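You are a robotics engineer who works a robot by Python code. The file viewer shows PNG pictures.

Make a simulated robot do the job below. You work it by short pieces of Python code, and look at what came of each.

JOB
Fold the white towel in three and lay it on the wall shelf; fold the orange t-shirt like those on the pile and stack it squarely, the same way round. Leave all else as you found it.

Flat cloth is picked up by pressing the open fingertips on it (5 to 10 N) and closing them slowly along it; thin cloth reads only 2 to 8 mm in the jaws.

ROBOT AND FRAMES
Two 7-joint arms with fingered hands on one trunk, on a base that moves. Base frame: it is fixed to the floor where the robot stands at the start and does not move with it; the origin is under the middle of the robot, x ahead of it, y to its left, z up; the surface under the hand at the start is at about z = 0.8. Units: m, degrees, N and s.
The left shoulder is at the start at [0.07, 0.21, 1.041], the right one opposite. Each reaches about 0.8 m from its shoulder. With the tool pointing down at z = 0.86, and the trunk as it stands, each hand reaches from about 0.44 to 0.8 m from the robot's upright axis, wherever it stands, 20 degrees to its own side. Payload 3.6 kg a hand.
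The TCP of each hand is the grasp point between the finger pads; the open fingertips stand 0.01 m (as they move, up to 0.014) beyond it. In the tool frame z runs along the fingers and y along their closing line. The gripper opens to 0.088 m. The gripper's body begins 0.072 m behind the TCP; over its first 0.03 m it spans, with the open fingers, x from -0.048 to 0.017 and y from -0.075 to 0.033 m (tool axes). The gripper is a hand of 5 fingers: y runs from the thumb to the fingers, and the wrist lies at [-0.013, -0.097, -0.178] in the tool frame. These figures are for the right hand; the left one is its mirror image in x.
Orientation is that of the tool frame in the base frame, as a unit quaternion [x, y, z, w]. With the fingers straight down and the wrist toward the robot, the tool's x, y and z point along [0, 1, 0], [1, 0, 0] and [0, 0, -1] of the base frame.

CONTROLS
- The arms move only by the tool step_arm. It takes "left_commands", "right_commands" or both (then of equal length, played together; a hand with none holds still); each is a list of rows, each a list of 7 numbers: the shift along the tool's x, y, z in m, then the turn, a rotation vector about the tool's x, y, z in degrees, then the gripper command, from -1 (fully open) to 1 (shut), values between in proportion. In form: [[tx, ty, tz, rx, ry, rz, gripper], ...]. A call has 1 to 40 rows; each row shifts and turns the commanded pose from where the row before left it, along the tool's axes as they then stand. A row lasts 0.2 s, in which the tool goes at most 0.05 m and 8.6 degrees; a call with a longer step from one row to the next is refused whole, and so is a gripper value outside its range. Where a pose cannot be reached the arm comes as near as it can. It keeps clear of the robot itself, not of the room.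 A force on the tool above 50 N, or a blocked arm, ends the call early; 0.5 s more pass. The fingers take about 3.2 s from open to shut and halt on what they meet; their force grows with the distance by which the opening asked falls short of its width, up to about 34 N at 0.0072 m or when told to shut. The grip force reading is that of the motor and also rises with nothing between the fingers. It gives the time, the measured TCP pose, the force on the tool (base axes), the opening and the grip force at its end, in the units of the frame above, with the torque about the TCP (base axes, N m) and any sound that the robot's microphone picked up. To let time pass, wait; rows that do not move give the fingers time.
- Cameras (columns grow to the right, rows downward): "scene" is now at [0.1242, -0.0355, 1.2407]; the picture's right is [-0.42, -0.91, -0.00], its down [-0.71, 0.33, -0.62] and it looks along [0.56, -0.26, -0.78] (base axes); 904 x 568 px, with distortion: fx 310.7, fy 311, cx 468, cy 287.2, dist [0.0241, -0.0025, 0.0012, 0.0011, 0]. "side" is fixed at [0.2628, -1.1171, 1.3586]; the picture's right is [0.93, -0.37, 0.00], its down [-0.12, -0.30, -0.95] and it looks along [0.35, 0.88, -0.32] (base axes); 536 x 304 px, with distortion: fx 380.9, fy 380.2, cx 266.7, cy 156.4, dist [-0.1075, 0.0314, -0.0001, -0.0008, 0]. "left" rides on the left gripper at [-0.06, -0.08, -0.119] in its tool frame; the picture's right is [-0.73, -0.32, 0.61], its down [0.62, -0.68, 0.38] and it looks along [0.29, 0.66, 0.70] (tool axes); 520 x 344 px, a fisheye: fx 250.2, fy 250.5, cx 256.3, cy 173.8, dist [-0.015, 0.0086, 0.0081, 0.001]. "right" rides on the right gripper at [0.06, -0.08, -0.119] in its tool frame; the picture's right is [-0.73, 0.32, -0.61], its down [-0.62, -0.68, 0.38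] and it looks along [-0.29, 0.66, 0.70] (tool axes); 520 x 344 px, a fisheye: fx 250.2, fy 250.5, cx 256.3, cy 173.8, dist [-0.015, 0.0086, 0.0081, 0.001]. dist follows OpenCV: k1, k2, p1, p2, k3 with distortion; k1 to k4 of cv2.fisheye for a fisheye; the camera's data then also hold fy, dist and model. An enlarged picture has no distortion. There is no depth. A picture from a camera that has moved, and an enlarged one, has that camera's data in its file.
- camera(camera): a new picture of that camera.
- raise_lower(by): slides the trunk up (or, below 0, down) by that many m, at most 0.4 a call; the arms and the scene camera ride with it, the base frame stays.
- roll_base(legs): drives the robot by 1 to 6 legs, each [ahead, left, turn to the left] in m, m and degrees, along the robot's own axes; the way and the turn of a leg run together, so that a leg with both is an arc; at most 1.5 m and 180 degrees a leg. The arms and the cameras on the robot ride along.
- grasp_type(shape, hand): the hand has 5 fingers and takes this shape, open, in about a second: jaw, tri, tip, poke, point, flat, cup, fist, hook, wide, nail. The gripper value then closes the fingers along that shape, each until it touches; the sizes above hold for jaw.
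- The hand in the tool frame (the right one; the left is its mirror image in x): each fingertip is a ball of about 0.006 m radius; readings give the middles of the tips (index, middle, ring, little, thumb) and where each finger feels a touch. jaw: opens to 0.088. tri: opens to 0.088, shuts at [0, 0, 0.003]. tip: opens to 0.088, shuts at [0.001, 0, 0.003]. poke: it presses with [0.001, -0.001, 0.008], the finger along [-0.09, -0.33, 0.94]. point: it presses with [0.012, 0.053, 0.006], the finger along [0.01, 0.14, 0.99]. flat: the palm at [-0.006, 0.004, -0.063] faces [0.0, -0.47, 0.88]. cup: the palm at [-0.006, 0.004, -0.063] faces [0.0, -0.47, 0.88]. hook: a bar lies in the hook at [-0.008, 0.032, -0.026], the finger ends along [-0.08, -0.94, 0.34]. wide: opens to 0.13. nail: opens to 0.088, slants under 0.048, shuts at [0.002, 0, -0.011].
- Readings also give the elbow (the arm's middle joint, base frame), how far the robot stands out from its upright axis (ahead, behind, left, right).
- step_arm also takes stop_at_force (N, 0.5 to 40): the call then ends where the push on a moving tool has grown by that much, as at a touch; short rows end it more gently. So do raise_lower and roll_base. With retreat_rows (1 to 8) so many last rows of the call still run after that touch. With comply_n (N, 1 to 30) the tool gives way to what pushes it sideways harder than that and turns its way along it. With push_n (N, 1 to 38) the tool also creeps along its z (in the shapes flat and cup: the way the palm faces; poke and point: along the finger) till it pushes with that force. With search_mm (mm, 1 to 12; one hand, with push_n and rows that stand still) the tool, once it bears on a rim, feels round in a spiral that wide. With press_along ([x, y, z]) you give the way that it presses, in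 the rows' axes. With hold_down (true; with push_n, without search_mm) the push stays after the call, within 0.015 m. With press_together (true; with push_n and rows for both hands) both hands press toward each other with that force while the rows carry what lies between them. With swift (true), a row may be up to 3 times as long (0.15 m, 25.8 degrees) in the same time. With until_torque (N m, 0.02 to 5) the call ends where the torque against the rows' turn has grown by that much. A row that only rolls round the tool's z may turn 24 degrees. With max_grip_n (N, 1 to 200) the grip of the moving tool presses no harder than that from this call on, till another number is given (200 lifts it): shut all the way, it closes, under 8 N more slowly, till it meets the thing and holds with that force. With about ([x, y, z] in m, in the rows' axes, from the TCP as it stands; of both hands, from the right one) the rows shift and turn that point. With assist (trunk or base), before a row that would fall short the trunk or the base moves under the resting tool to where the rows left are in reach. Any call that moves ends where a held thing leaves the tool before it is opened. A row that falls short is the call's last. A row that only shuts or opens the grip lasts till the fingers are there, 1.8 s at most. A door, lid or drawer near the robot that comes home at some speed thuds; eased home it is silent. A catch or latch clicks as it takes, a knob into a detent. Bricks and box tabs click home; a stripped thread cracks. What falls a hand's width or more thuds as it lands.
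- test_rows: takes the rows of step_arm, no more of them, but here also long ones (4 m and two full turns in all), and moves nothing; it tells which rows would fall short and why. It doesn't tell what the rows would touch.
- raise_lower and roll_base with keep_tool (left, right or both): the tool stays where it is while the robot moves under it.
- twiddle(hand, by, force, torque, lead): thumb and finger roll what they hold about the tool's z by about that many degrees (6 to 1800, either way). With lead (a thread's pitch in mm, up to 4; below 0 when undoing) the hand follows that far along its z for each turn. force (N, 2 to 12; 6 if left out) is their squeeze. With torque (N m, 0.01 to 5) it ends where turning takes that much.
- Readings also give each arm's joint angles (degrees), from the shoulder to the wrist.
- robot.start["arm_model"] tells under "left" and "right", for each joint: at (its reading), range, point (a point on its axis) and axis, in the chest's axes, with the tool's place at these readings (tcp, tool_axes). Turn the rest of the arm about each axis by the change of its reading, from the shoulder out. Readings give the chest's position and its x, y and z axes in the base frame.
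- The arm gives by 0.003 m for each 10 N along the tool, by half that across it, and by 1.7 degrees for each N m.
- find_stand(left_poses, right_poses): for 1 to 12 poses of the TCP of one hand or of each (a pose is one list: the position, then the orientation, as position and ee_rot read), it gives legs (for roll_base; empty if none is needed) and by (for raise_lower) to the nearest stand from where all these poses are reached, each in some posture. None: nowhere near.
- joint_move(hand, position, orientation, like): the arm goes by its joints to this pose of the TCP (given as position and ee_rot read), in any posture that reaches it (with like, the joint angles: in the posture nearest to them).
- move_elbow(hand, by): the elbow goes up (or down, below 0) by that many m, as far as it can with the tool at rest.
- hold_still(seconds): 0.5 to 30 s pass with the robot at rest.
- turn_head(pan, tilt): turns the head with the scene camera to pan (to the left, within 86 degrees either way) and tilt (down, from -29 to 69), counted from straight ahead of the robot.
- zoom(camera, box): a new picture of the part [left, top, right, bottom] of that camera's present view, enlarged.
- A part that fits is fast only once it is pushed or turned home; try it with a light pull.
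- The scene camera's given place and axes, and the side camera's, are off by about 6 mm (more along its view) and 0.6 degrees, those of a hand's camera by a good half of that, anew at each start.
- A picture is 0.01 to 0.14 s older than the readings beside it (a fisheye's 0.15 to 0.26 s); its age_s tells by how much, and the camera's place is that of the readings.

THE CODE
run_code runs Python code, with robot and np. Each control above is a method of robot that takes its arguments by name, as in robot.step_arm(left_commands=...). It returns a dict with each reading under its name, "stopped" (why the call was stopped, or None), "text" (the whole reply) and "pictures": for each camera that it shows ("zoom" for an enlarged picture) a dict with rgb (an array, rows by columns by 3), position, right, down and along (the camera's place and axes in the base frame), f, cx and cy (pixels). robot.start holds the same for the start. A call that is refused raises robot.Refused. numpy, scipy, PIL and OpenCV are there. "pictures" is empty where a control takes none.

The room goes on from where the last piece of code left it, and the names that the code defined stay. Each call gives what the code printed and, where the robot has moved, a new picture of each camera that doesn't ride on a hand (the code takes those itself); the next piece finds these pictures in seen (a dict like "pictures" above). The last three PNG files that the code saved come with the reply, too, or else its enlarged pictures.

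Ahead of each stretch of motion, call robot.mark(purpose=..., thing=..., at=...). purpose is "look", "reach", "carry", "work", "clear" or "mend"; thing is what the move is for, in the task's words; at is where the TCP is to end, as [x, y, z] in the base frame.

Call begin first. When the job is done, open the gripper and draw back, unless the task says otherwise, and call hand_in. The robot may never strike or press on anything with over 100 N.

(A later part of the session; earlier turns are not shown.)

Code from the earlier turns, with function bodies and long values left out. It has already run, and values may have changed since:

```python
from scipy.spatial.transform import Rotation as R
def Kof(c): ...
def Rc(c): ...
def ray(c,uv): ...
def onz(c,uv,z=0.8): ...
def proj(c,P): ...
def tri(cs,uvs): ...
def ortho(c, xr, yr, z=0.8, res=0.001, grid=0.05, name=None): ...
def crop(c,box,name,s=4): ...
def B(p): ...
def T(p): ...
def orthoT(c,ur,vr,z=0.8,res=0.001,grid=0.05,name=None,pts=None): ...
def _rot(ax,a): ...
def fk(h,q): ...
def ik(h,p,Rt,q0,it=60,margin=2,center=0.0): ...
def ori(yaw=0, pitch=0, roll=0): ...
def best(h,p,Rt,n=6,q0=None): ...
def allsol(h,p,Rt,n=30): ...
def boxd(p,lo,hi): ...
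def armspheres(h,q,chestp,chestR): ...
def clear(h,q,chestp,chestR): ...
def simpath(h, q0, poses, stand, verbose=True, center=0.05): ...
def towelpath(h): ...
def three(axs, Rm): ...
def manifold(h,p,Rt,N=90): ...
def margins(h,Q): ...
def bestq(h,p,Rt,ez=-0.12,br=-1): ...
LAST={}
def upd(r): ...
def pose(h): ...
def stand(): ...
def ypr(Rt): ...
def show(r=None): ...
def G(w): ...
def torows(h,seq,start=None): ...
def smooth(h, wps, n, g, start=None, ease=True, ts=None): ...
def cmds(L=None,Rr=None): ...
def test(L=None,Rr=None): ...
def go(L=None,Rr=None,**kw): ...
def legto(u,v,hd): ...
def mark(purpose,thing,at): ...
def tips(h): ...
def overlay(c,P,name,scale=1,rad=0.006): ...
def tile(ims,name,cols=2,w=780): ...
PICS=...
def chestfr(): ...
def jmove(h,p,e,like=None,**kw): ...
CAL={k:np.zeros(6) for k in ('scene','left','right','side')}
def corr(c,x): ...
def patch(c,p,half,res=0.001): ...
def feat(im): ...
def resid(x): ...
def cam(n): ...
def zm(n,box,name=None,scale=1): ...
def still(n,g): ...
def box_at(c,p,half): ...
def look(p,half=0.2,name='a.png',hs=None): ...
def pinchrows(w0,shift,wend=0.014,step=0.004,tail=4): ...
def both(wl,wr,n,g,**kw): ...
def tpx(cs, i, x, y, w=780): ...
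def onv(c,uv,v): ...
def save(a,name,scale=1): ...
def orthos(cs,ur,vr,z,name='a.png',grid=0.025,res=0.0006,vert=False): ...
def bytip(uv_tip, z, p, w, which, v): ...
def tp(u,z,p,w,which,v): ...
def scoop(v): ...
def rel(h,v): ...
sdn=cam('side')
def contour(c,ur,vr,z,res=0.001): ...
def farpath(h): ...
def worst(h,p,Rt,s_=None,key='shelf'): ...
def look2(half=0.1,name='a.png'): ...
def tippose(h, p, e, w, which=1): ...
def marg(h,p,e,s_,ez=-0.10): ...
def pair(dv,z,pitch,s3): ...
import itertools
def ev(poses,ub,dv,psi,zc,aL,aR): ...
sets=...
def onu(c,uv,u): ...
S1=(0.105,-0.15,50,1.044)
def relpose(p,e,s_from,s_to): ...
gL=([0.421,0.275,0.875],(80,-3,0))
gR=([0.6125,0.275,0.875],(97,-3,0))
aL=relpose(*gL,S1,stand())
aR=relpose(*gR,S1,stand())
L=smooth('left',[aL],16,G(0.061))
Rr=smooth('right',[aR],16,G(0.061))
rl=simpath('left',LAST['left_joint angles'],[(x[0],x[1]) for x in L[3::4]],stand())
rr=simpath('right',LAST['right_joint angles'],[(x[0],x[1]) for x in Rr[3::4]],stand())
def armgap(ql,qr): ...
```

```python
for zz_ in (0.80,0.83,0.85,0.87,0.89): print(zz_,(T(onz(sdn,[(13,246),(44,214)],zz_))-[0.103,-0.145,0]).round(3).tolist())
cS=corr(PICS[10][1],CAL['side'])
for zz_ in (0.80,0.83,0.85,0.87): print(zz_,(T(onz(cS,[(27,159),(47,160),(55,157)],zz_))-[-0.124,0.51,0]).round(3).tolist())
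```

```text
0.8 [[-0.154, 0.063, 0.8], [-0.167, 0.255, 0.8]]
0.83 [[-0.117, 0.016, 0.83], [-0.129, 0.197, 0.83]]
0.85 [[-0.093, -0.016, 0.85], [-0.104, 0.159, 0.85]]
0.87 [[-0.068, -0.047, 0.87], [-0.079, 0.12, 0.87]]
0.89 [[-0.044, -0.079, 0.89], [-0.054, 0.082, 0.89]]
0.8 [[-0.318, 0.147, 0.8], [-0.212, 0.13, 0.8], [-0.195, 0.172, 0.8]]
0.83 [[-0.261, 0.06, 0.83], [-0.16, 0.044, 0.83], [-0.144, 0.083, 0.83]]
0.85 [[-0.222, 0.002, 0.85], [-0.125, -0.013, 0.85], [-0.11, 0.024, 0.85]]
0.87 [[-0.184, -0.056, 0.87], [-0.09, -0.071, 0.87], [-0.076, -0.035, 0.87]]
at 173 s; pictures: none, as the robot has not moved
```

```python
S1=(0.08,-0.138,48,1.044)
gL=([0.421,0.275,0.878],(78,-3,0)); gR=([0.6125,0.275,0.878],(96,-3,0))
aL=relpose(*gL,S1,stand()); aR=relpose(*gR,S1,stand())
L=smooth('left',[aL],16,G(0.061)); Rr=smooth('right',[aR],16,G(0.061))
t=test(L,Rr)
if 'every row is in reach' in t['text']:
    mark('reach','the orange t-shirt',[0.421,0.284,0.812])
    r=go(L,Rr); print('gap',armgap(LAST['left_joint angles'],LAST['right_joint angles']))
    s0=np.array(stand())
    for a in np.linspace(0,1,5):
        s_=s0+(np.array(S1)-s0)*a; cp=np.array([s_[0],s_[1],s_[3]]); cR=R.from_euler('z',s_[2],degrees=True).as_matrix()
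        print([round(clear(h,LAST[h+'_joint angles'],cp,cR)['shelf'],3) for h in ('left','right')])
    if not r['stopped']:
        show(robot.roll_base(legs=[legto(*S1[:3])]))
        cs=look([0.52,0.24,0.82],0.3,hs=0.22)
        orthos([cs[3],cs[0],cs[1]],(0.36,0.68),(0.14,0.36),0.804,'b.png',grid=0.02,res=0.0004)
```

```text
TEST: every row is in reach
left fingertips at the last pose, as now bent (base frame): [[0.442, -0.228, 0.873], [0.44, -0.214, 0.873], [0.438, -0.2, 0.876], [0.438, -0.187, 0.887], [0.37, -0.235, 0.878]]
right fingertips at the last pose, as now bent (base frame): [[0.506, -0.385, 0.872], [0.512, -0.398, 0.872], [0.52, -0.411, 0.875], [0.527, -0.421, 0.887], [0.444, -0.424, 0.877]]
  | left joints allow a turn about the tool's z of: [150.0, -40.0]
  | right joints allow a turn about the tool's z of: [110.0, -30.0]
l [ 0.4601 -0.0743  0.8781] ypr [30.1 -2.7 -0. ] F [ 0.3  0.4 -0.4] w 0.0604 gf 0.0 q [ 119    9 -122   96   84  -75  115] elb [0.27 0.14 1.18]
r [ 0.5879 -0.2157  0.8774] ypr [48.1 -2.9  0.1] F [ 0.3 -0.6 -0.4] w 0.0624 gf 0.0 q [  97   28 -101   61  110  -54  -19] elb [ 0.27 -0.42  1.08]
stand [-0.075 -0.097  0.     1.045] t 177.1
gap 0.047564809238166576
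[0.28, 0.528]
[0.254, 0.403]
[0.228, 0.284]
[0.19, 0.186]
[0.168, 0.084]
l [0.4263 0.2791 0.8787] ypr [78.5 -2.7 -0.1] F [ 0.3  0.7 -0.7] w 0.0604 gf 0.0 q [ 119    9 -122   96   84  -75  115] elb [0.14 0.28 1.18]
r [0.6172 0.2802 0.878 ] ypr [96.4 -2.9 -0. ] F [0.8 0.4 0.3] w 0.0624 gf 0.0 q [  97   28 -101   61  110  -54  -19] elb [ 0.56 -0.09  1.08]
stand [ 0.087 -0.135 48.3    1.045] t 179.8
at 180 s; pictures: scene, side, a.png, b.png
```

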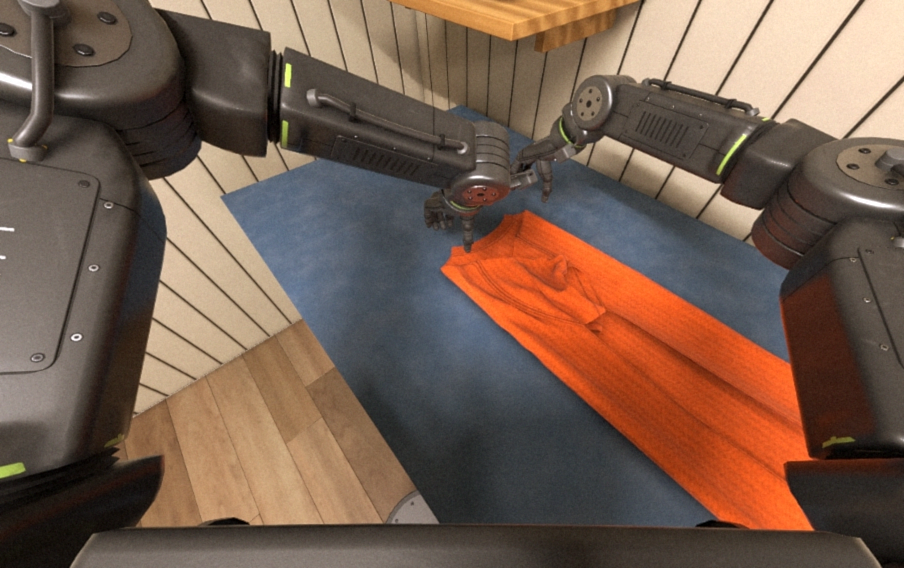

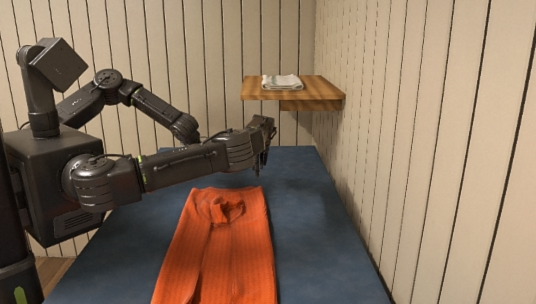

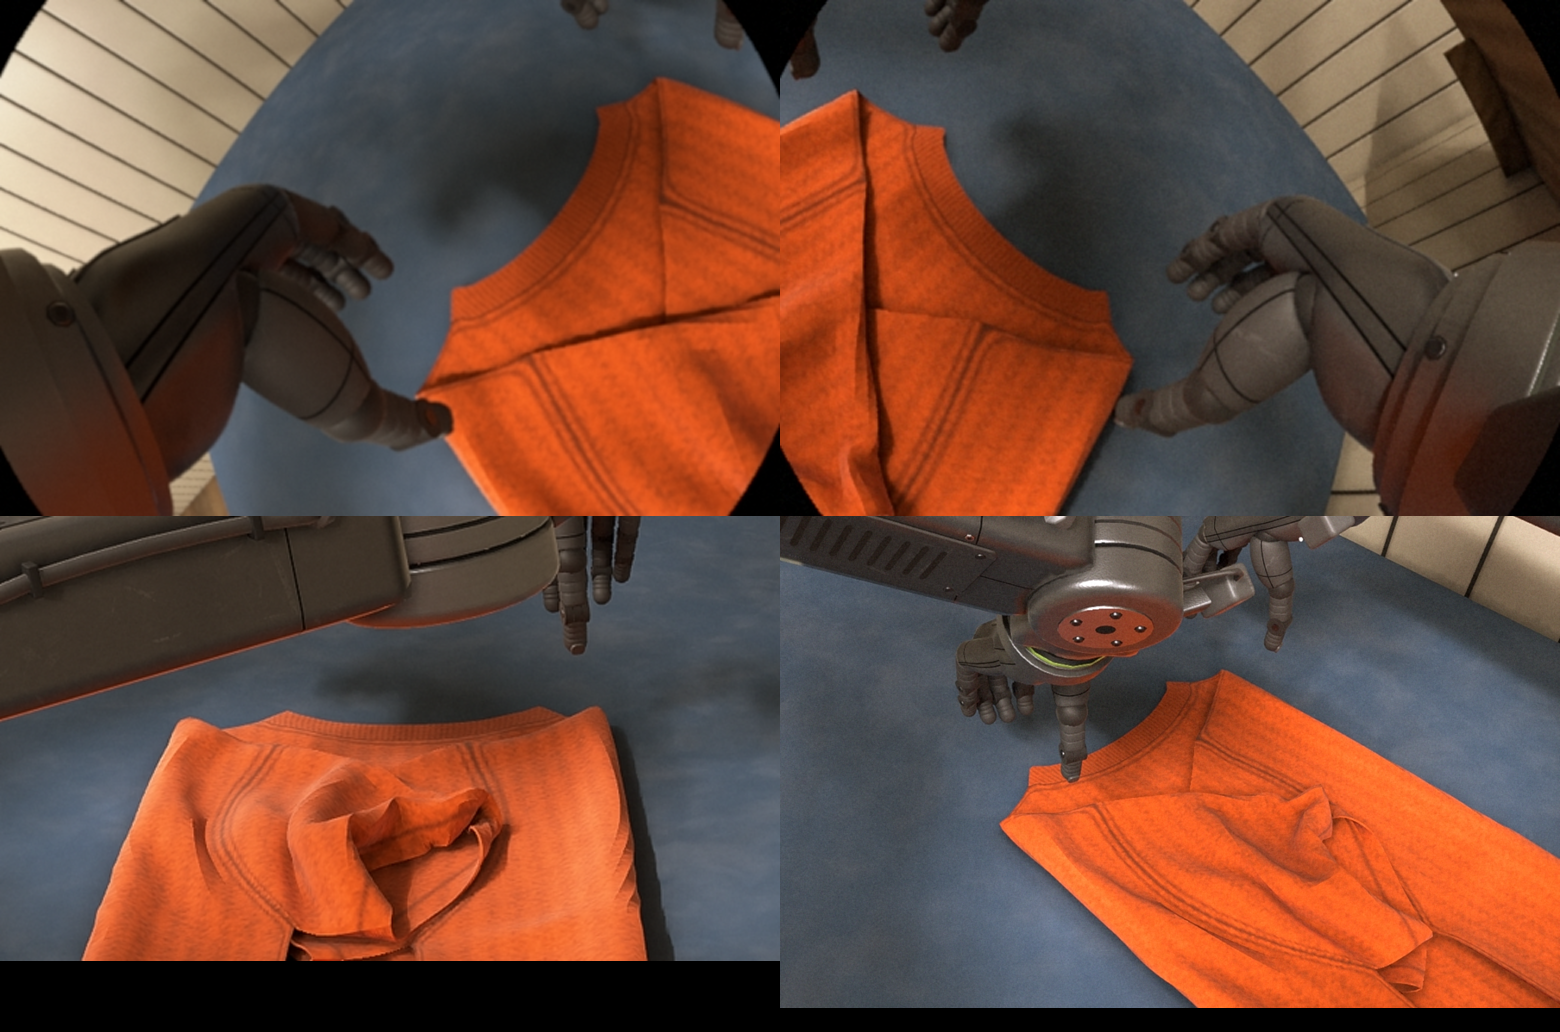

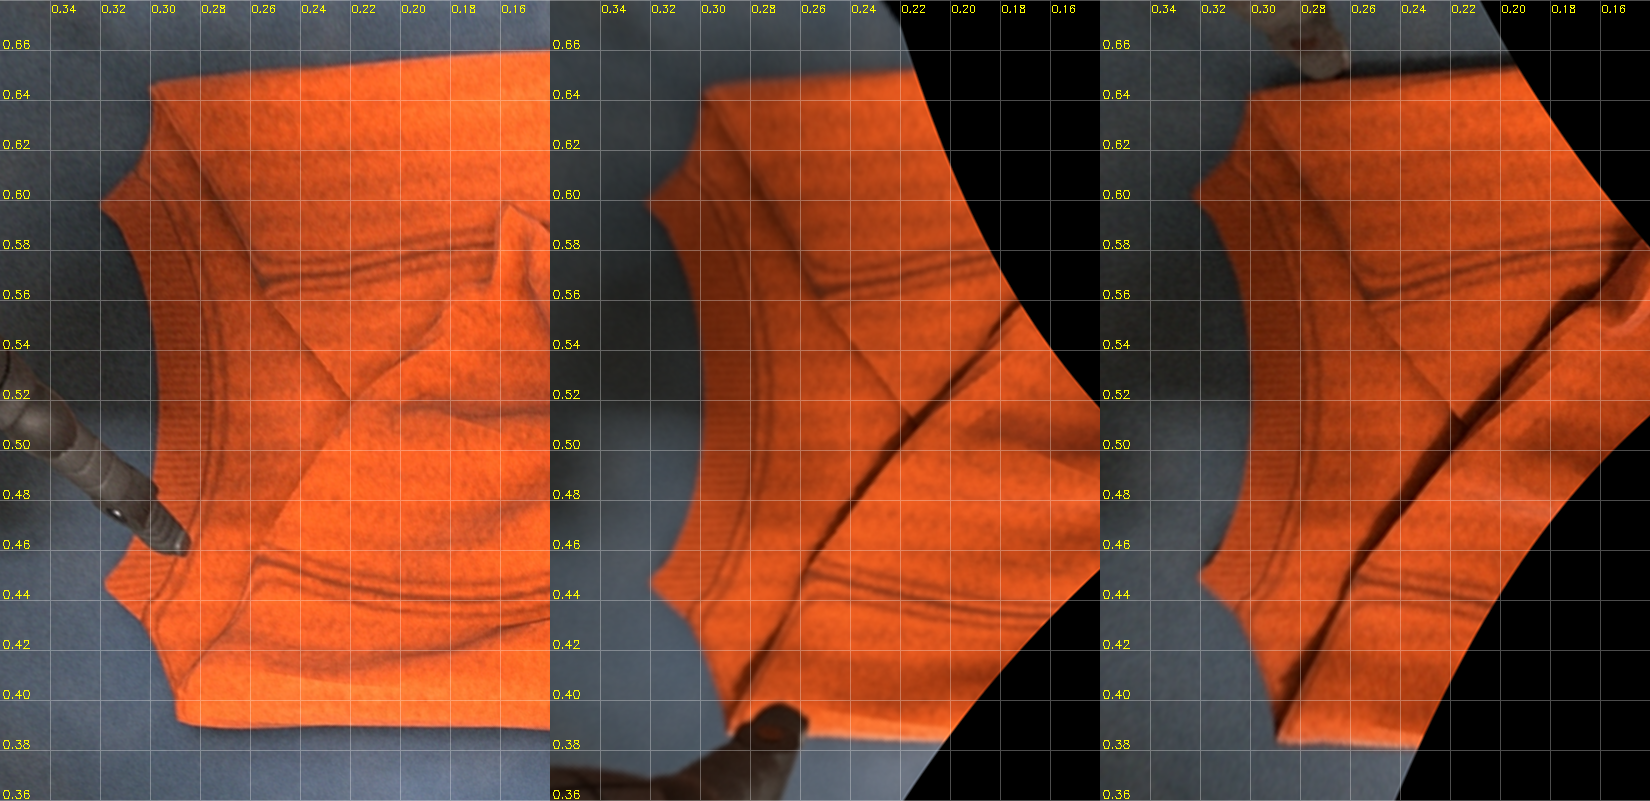

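```python
L=smooth('left',[([0.4235,0.282,0.84],(80,-3,0)),([0.423,0.282,0.820],(80,-3,0))],8,G(0.061))
Rr=smooth('right',[([0.618,0.285,0.84],(93,-3,0)),([0.618,0.286,0.820],(92,-3,0))],8,G(0.061))
t=test(L,Rr)
if 'every row is in reach' in t['text']:
    go(L,Rr)
    r=robot.step_arm(left_commands=still(5,G(0.061)),right_commands=still(5,G(0.061)),push_n=6); show(r)
    print(T(tips('left')),T(tips('right')))
    print([l for l in r['text'].split('\n') if 'touch' in l or 'feel' in l])
    z1=zm('left',[200,100,400,300]); z2=zm('right',[120,100,320,300]); tile([z1['rgb'],z2['rgb']],'a.png')
```

```text
TEST: every row is in reach
left fingertips at the last pose, as now bent (base frame): [[0.517, 0.148, 0.815], [0.505, 0.154, 0.815], [0.493, 0.162, 0.818], [0.483, 0.17, 0.829], [0.476, 0.087, 0.819]]
right fingertips at the last pose, as now bent (base frame): [[0.685, 0.09, 0.814], [0.699, 0.086, 0.814], [0.713, 0.082, 0.817], [0.725, 0.08, 0.829], [0.667, 0.019, 0.819]]
  | left joints allow a turn about the tool's z of: [70.0, -50.0]
  | right joints allow a turn about the tool's z of: [110.0, -30.0]
l [0.4234 0.2827 0.8198] ypr [79.8 -2.8  0.1] F [ 0.3 -0.4 -0.3] w 0.0604 gf 0.0 q [ 112    8 -125   96   78  -73  121] elb [0.15 0.28 1.15]
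r [0.6182 0.2865 0.8199] ypr [92.2 -3.2 -0.1] F [0.6 0.2 0.2] w 0.0624 gf 0.1 q [  92   26 -103   61  105  -47  -14] elb [ 0.56 -0.08  1.05]
stand [ 0.088 -0.135 48.2    1.045] t 181.8
  | left_mean force: [-0.2, -0.06, 2.33]
  | left_touch: [[-0.0087, 0.0406, 0.0081], [0.0076, 0.0353, 0.01], -, -, -]
  | right_mean force: [0.83, -0.24, 2.61]
  | right_touch: [[0.0077, 0.0397, 0.01], [-0.0066, 0.0366, 0.0091], -, -, -]
  | left joints allow a turn about the tool's z of: [70.0, -50.0]
  | right joints allow a turn about the tool's z of: [110.0, -30.0]
l [0.423  0.2816 0.8115] ypr [79.8 -2.4  0.1] F [-0.8 -0.4  6.6] w 0.0602 gf 0.1 q [ 111    8 -125   96   76  -73  122] elb [0.16 0.28 1.14]
r [0.6178 0.2858 0.8117] ypr [92.1 -2.8 -0.3] F [1.5 0.3 5.8] w 0.0628 gf 0.0 q [  91   26 -103   60  104  -46  -14] elb [ 0.56 -0.08  1.04]
stand [ 0.086 -0.136 48.2    1.045] t 183.5
[[0.4345 0.3171 0.8068]
 [0.42   0.3184 0.8075]
 [0.4077 0.3221 0.8104]
 [0.394  0.3262 0.8208]
 [0.4163 0.2448 0.8111]] [[0.6112 0.3207 0.8063]
 [0.6252 0.3222 0.8067]
 [0.641  0.3235 0.8088]
 [0.6525 0.3251 0.8211]
 [0.6185 0.2481 0.8104]]
['left_touch: [[-0.0087, 0.0406, 0.0081], [0.0076, 0.0353, 0.01], -, -, -]', 'right_touch: [[0.0077, 0.0397, 0.01], [-0.0066, 0.0366, 0.0091], -, -, -]']
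at 183 s; pictures: scene, side, a.png
```

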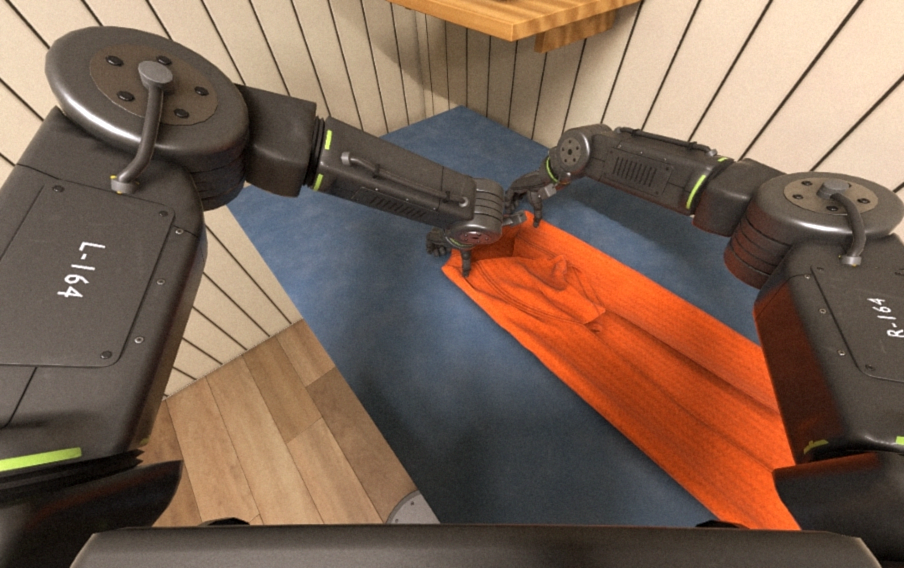

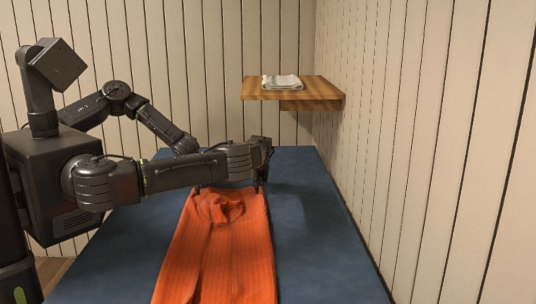

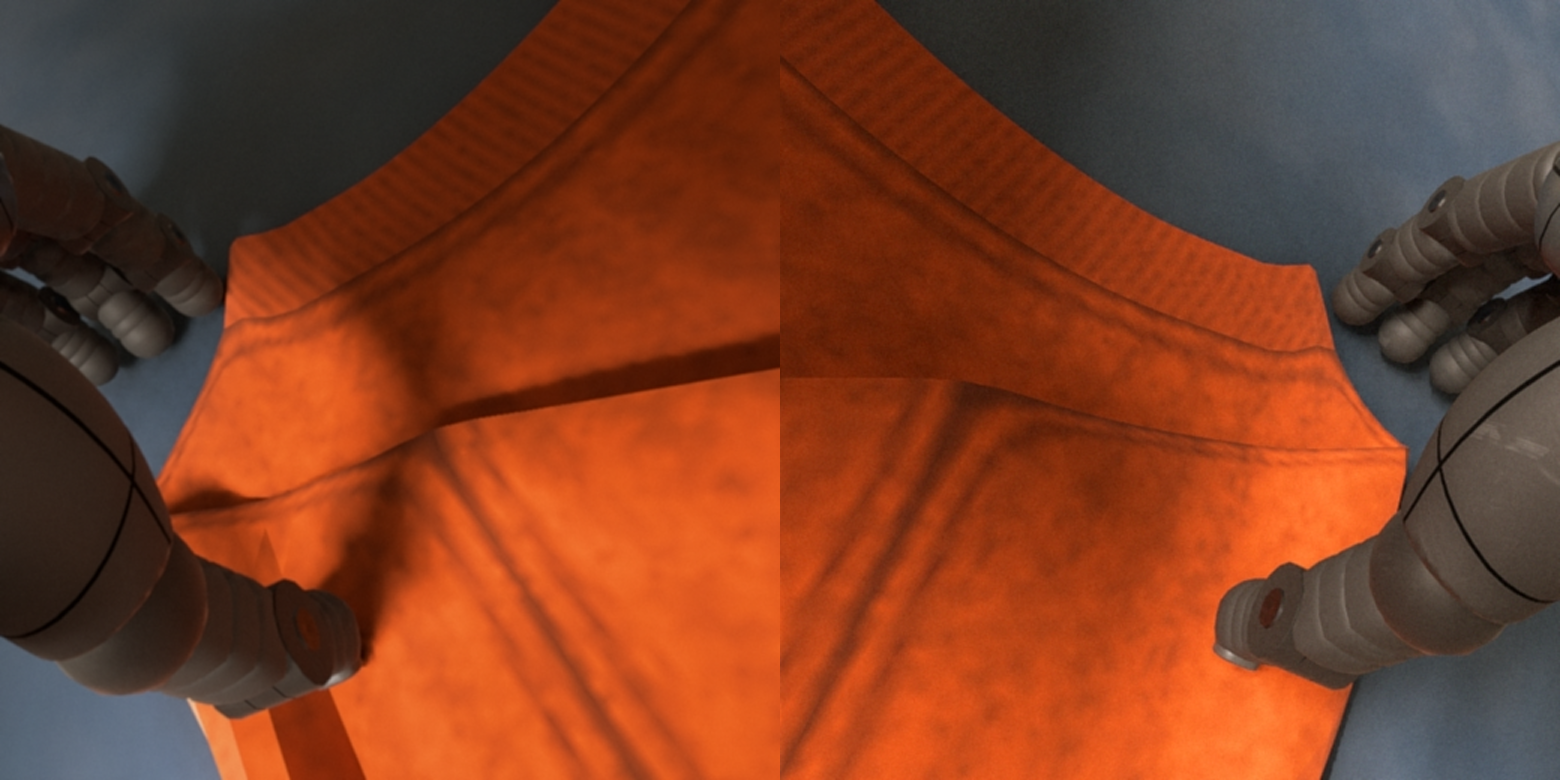

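```python
print(pose('left'),pose('right'),stand())
```

```text
(array([0.423 , 0.2816, 0.8115]), array([[-0.9842,  0.1767, -0.0084],
       [ 0.1769,  0.9834, -0.0409],
       [ 0.0011, -0.0417, -0.9991]])) (array([0.6178, 0.2858, 0.8117]), array([[-0.9993, -0.0366,  0.0078],
       [-0.037 ,  0.9981, -0.0494],
       [-0.0059, -0.0497, -0.9987]])) (np.float64(0.08648178537329924), np.float64(-0.1363662377520426), np.float64(48.2), np.float64(1.0449))
at 183 s; pictures: none, as the robot has not moved
```

```python
cs=look([0.52,0.27,0.81],0.22)
s=cam('scene'); 
from PIL import Image
Image.fromarray(s['rgb']).save('b.png')
Image.fromarray(cam('side')['rgb']).resize((1072,608)).save('c.png')
```

```text
at 183 s; pictures: a.png, b.png, c.png
```

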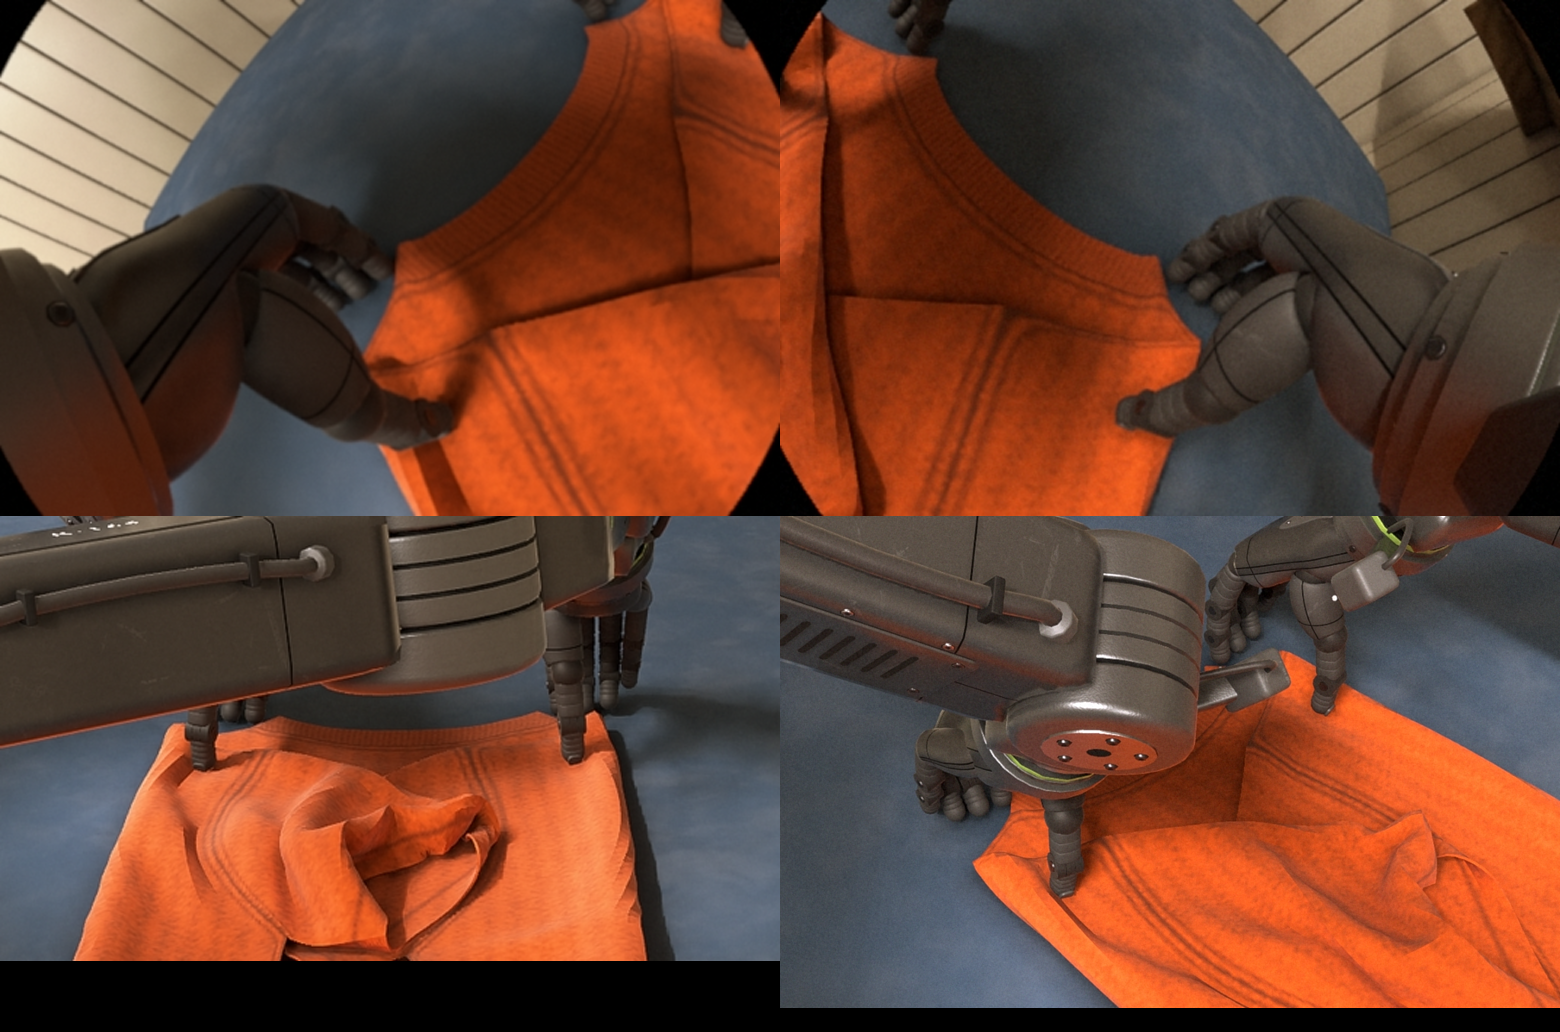

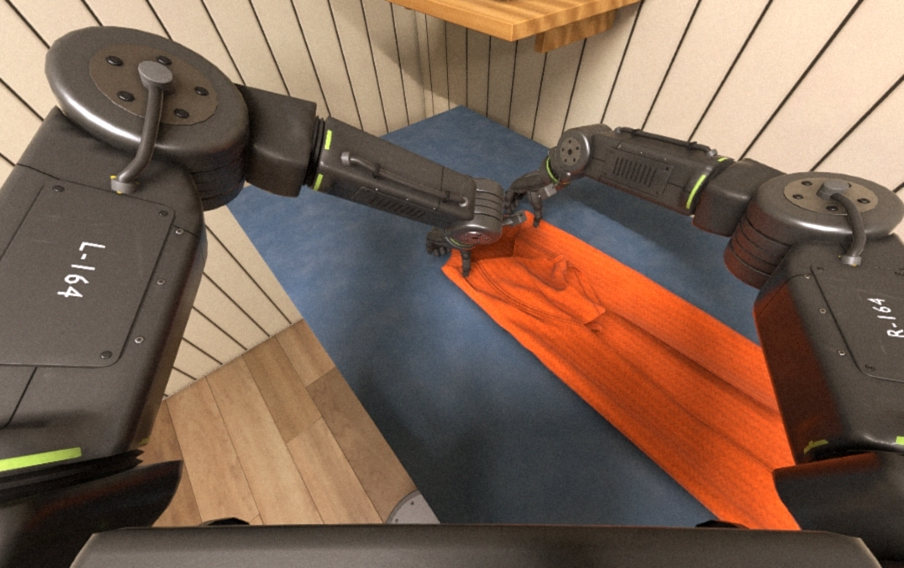

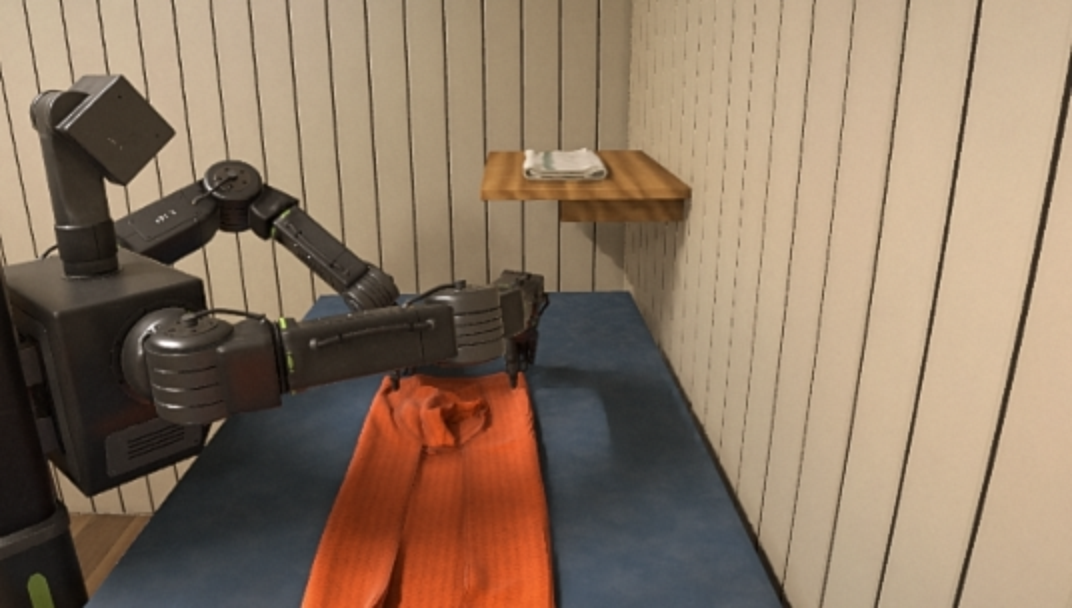

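```python
mark('work','orange t-shirt: grip both shoulders',[0.423,0.255,0.811])
rows=pinchrows(0.061,-0.027)
n=len(rows)-4
for i in range(n): rows[i][3]=5.0/n
r=robot.step_arm(left_commands=rows,right_commands=rows,push_n=6); show(r)
for h in('left','right'): print(T(tips(h)).round(4))
cs=look([0.52,0.27,0.81],0.22)
```

```text
| left_mean force: [1.39, 1.53, 6.91]
  | left_touch: [[-0.0047, 0.0127, 0.0096], -, -, -, -]
  | right_mean force: [2.2, 1.64, 6.83]
  | right_touch: [[0.0067, 0.0128, 0.0097], -, -, -, -]
  | left joints allow a turn about the tool's z of: [70.0, -50.0]
  | right joints allow a turn about the tool's z of: [110.0, -30.0]
l [0.4178 0.2551 0.8122] ypr [79.9 -7.5  0.2] F [-1.1  1.1  6.6] w 0.0084 gf 21.9 q [ 111    8 -122   97   80  -73  121] elb [0.15 0.29 1.14]
r [0.6192 0.2587 0.8122] ypr [91.9 -7.6  0.1] F [0.  0.4 6.8] w 0.0068 gf 22.4 q [  93   29 -104   64  103  -51  -12] elb [ 0.57 -0.1   1.05]
stand [ 0.087 -0.136 48.2    1.045] t 187.6
[[0.4278 0.2651 0.8065]
 [0.4101 0.2677 0.8081]
 [0.396  0.2659 0.811 ]
 [0.3839 0.2695 0.8211]
 [0.4208 0.2537 0.8134]]
[[0.6098 0.2685 0.8066]
 [0.6285 0.2677 0.8068]
 [0.6418 0.2628 0.8121]
 [0.6548 0.2657 0.8214]
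 [0.6145 0.257  0.8127]]
at 188 s; pictures: scene, side, a.png
```

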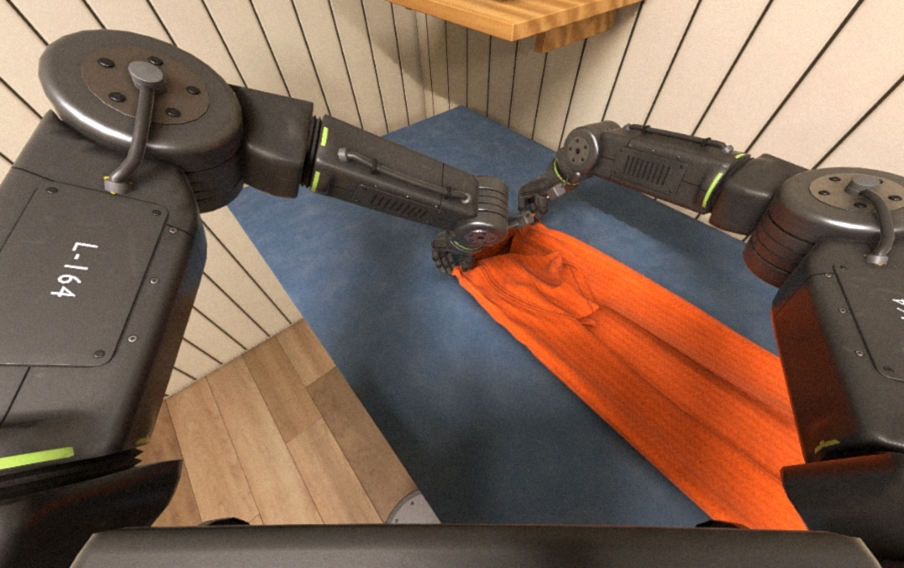

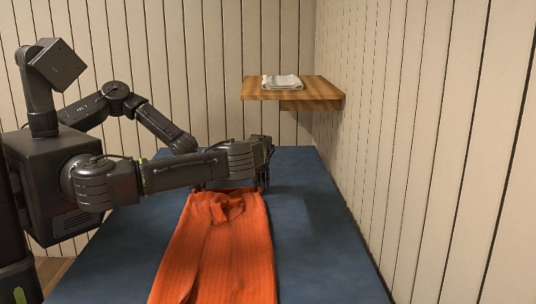

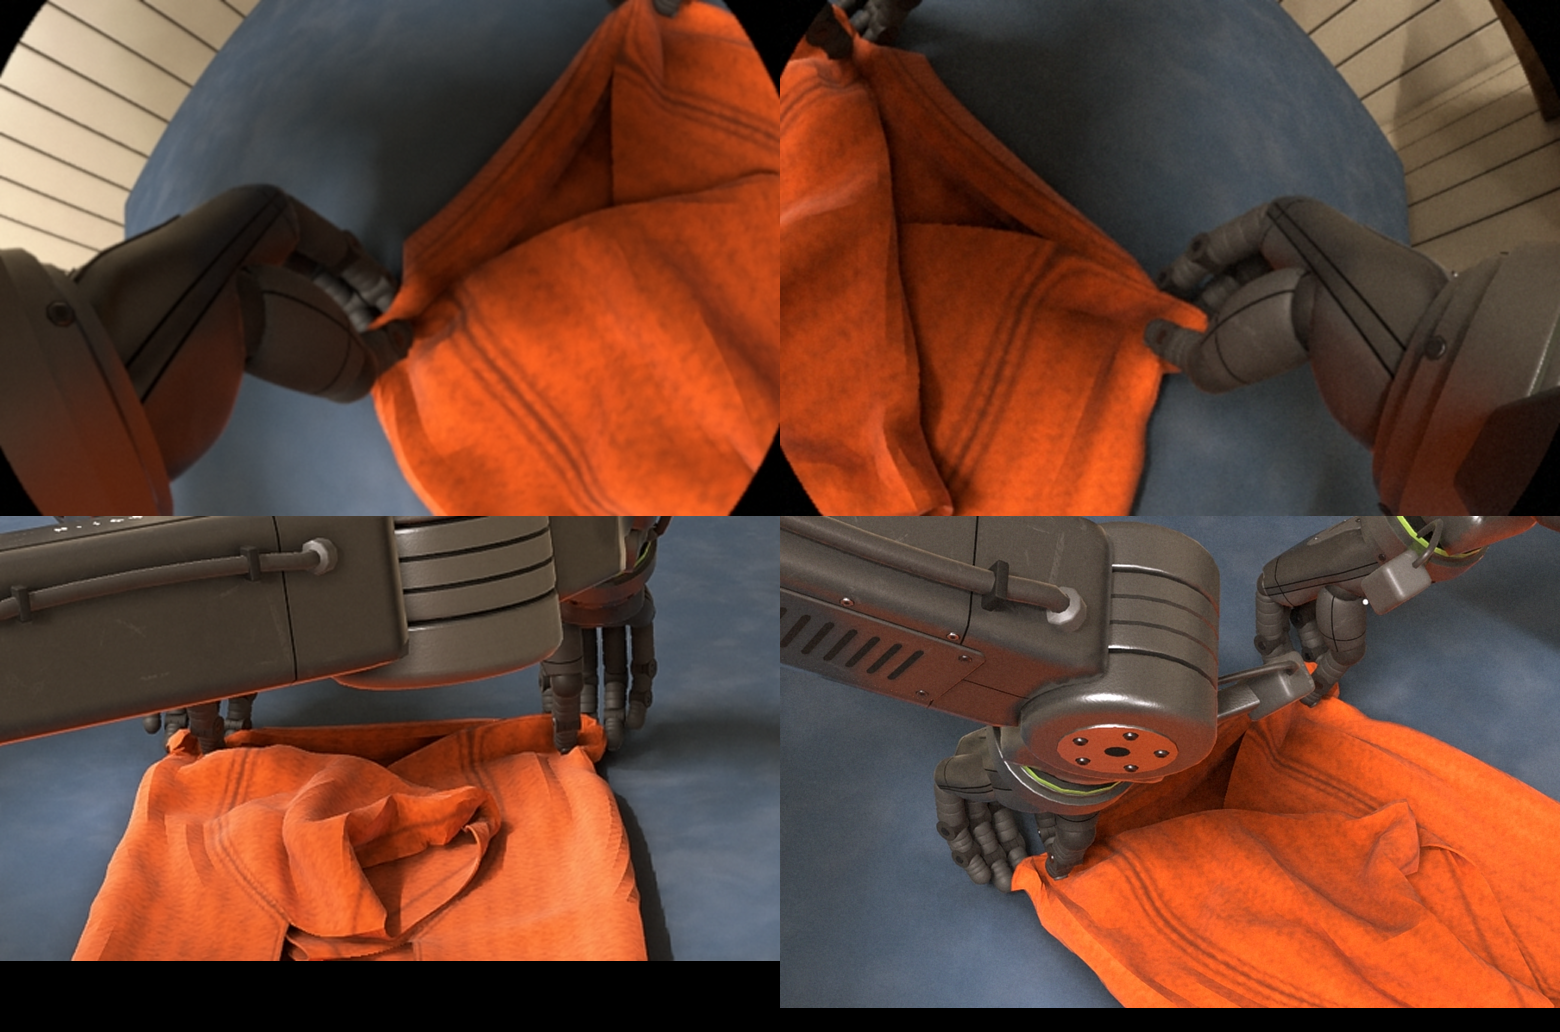

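```python
a=zm('left',[190,150,340,250]); b=zm('right',[190,150,340,250])
c=zm('side',box_at(cam('side'),[0.42,0.255,0.82],0.09)); d=zm('scene',box_at(cam('scene'),[0.42,0.255,0.82],0.08))
tile([a['rgb'],b['rgb'],c['rgb'],d['rgb']],'a.png')
sc=cam('scene'); sd=cam('side')
orthos([sc,zm('side',[130,150,360,304])],(0.3,0.75),(-0.45,0.40),0.806,'b.png',grid=0.05,res=0.0007,vert=True)
```

```text
at 188 s; pictures: a.png, b.png
```

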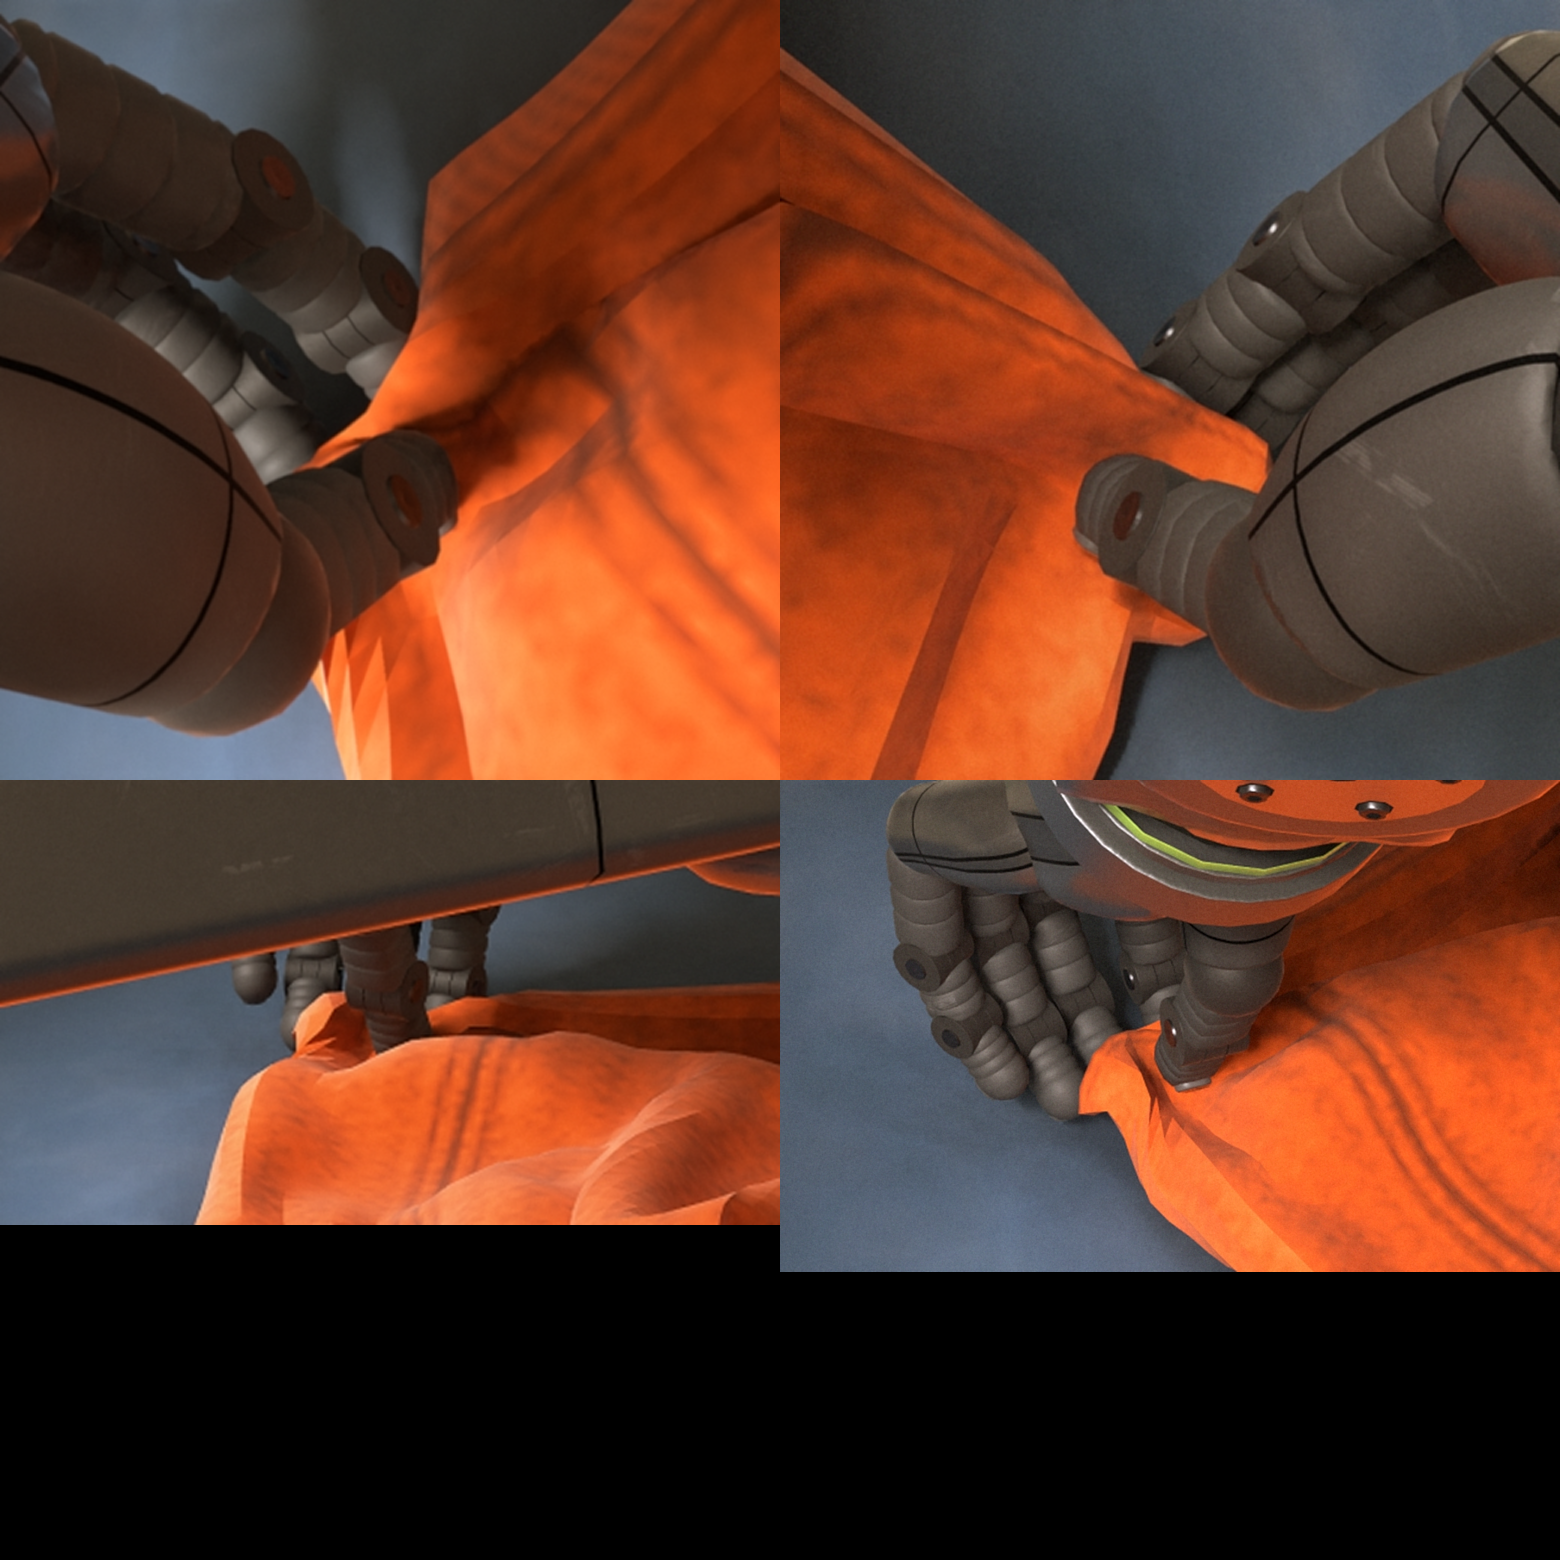

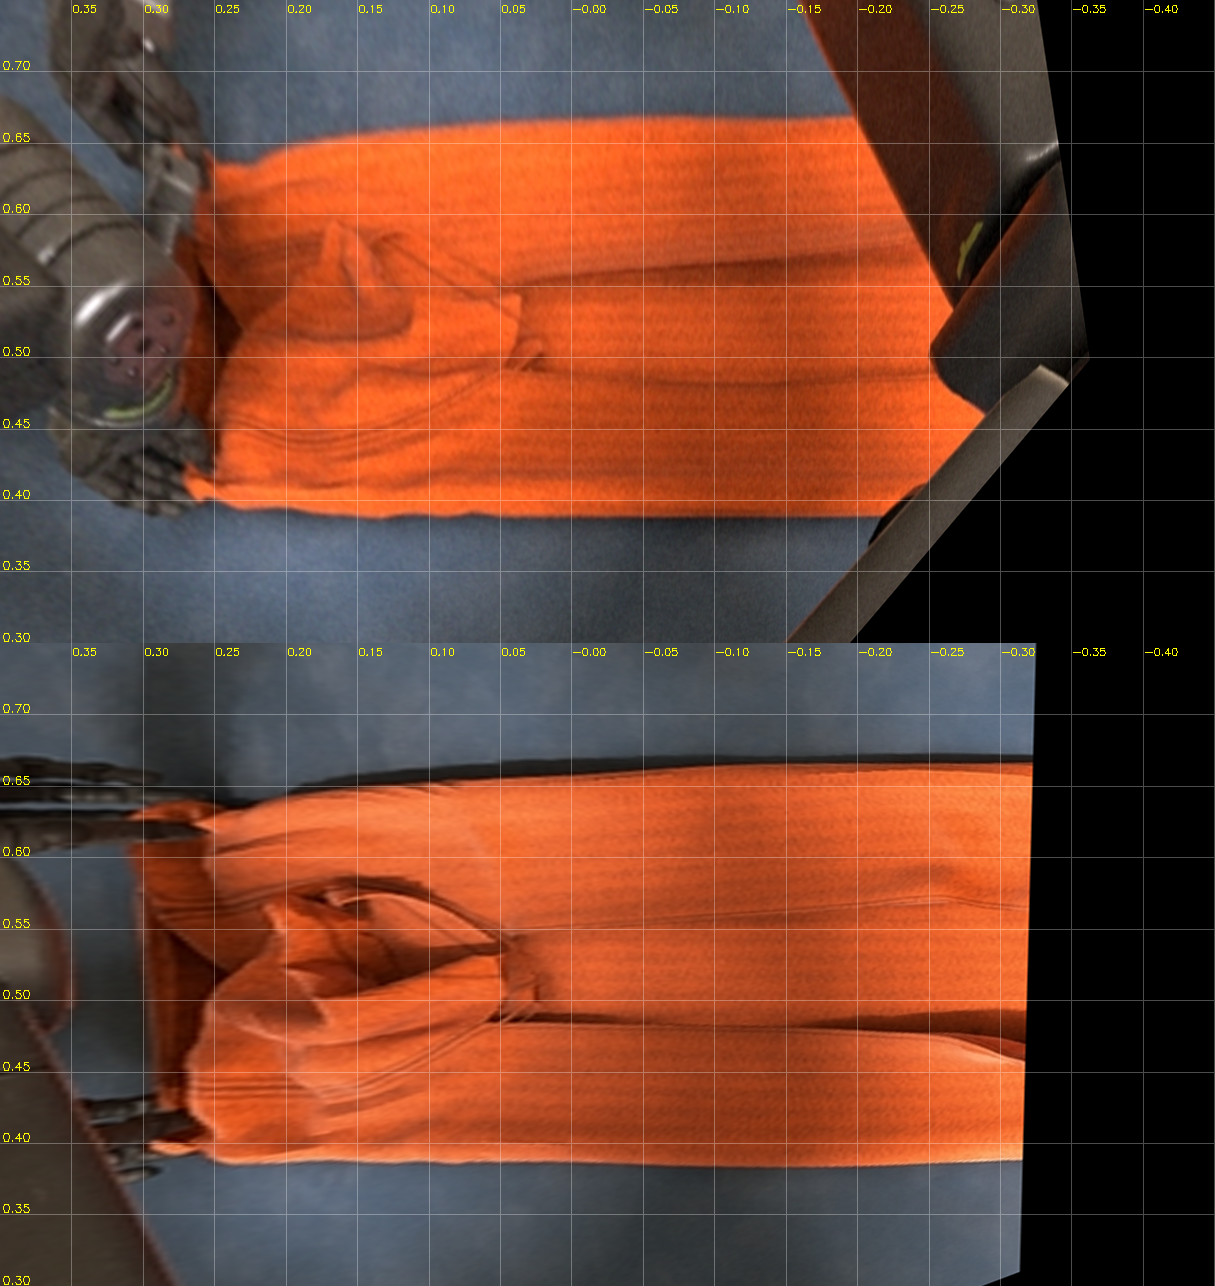

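```python
s_=stand()
wl=[((0.418,0.252,0.87),(80,-7,0)),((0.418,0.235,1.0),(78,0,0))]
wr=[((0.620,0.254,0.87),(92,-7,0)),((0.621,0.237,1.0),(92,0,0))]
for h,w in(('left',wl),('right',wr)):
    simpath(h,LAST[h+'_joint angles'],[(p,ori(*e)) for p,e in w],s_)
L,Rr=both(wl,wr,14,1.0); t=test(L,Rr)
# margins for the end of the fold, for several offsets from the base
for dv in (0.26,0.30,0.34,0.38,0.42,0.46,0.50):
    out=[]
    for zc in (1.045,1.10):
      for z,pi in ((0.83,15),(0.90,10),(1.0,0)):
        st=(0.085,0,48,zc)
        out.append((round(marg('left',(0.425,dv,z),(76,pi,0),st)),round(marg('right',(0.627,dv,z),(92,pi,0),st))))
    print(dv,out)
```

```text
l [0.418 0.252 0.87 ] err 0.000 mg 8 [ 120.    7. -123.   98.   89.  -73.  118.] elb [0.14 0.27 1.19] {}
l [0.418 0.235 1.   ] err 0.000 mg 5 [ 139.    4. -122.   97.  103.  -76.  109.] elb [0.12 0.21 1.27] {}
r [0.62  0.254 0.87 ] err 0.000 mg 22 [ 93.  31. -94.  66.  99. -59. -10.] elb [ 0.57 -0.11  1.06] {}
r [0.621 0.237 1.   ] err 0.000 mg 15 [104.  36. -89.  70. 103. -66.  -9.] elb [ 0.58 -0.14  1.11] {'shelf': 0.057}
TEST: every row is in reach
left fingertips at the last pose, as now bent (base frame): [[0.485, 0.083, 0.993], [0.471, 0.091, 0.994], [0.457, 0.093, 0.997], [0.446, 0.101, 1.007], [0.475, 0.075, 0.998]]
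right fingertips at the last pose, as now bent (base frame): [[0.667, 0.02, 0.993], [0.676, 0.015, 0.993], [0.687, 0.005, 0.997], [0.7, 0.002, 1.007], [0.663, 0.007, 0.998]]
0.26 [(-9, 42), (5, 39), (10, 25), (-9, 45), (2, 43), (10, 29)]
0.3 [(4, 48), (8, 42), (13, 25), (0, 51), (7, 45), (14, 29)]
0.34 [(7, 51), (12, 42), (15, 28), (5, 53), (11, 45), (16, 32)]
0.38 [(9, 51), (12, 42), (15, 27), (7, 53), (12, 45), (15, 31)]
0.42 [(8, 47), (13, 41), (13, 26), (8, 43), (11, 44), (14, 29)]
0.46 [(10, 35), (12, 32), (14, 7), (7, 30), (11, 32), (14, 16)]
0.5 [(10, 18), (13, 13), (12, -9), (11, 10), (13, 12), (15, -9)]
at 188 s; pictures: scene, side
```

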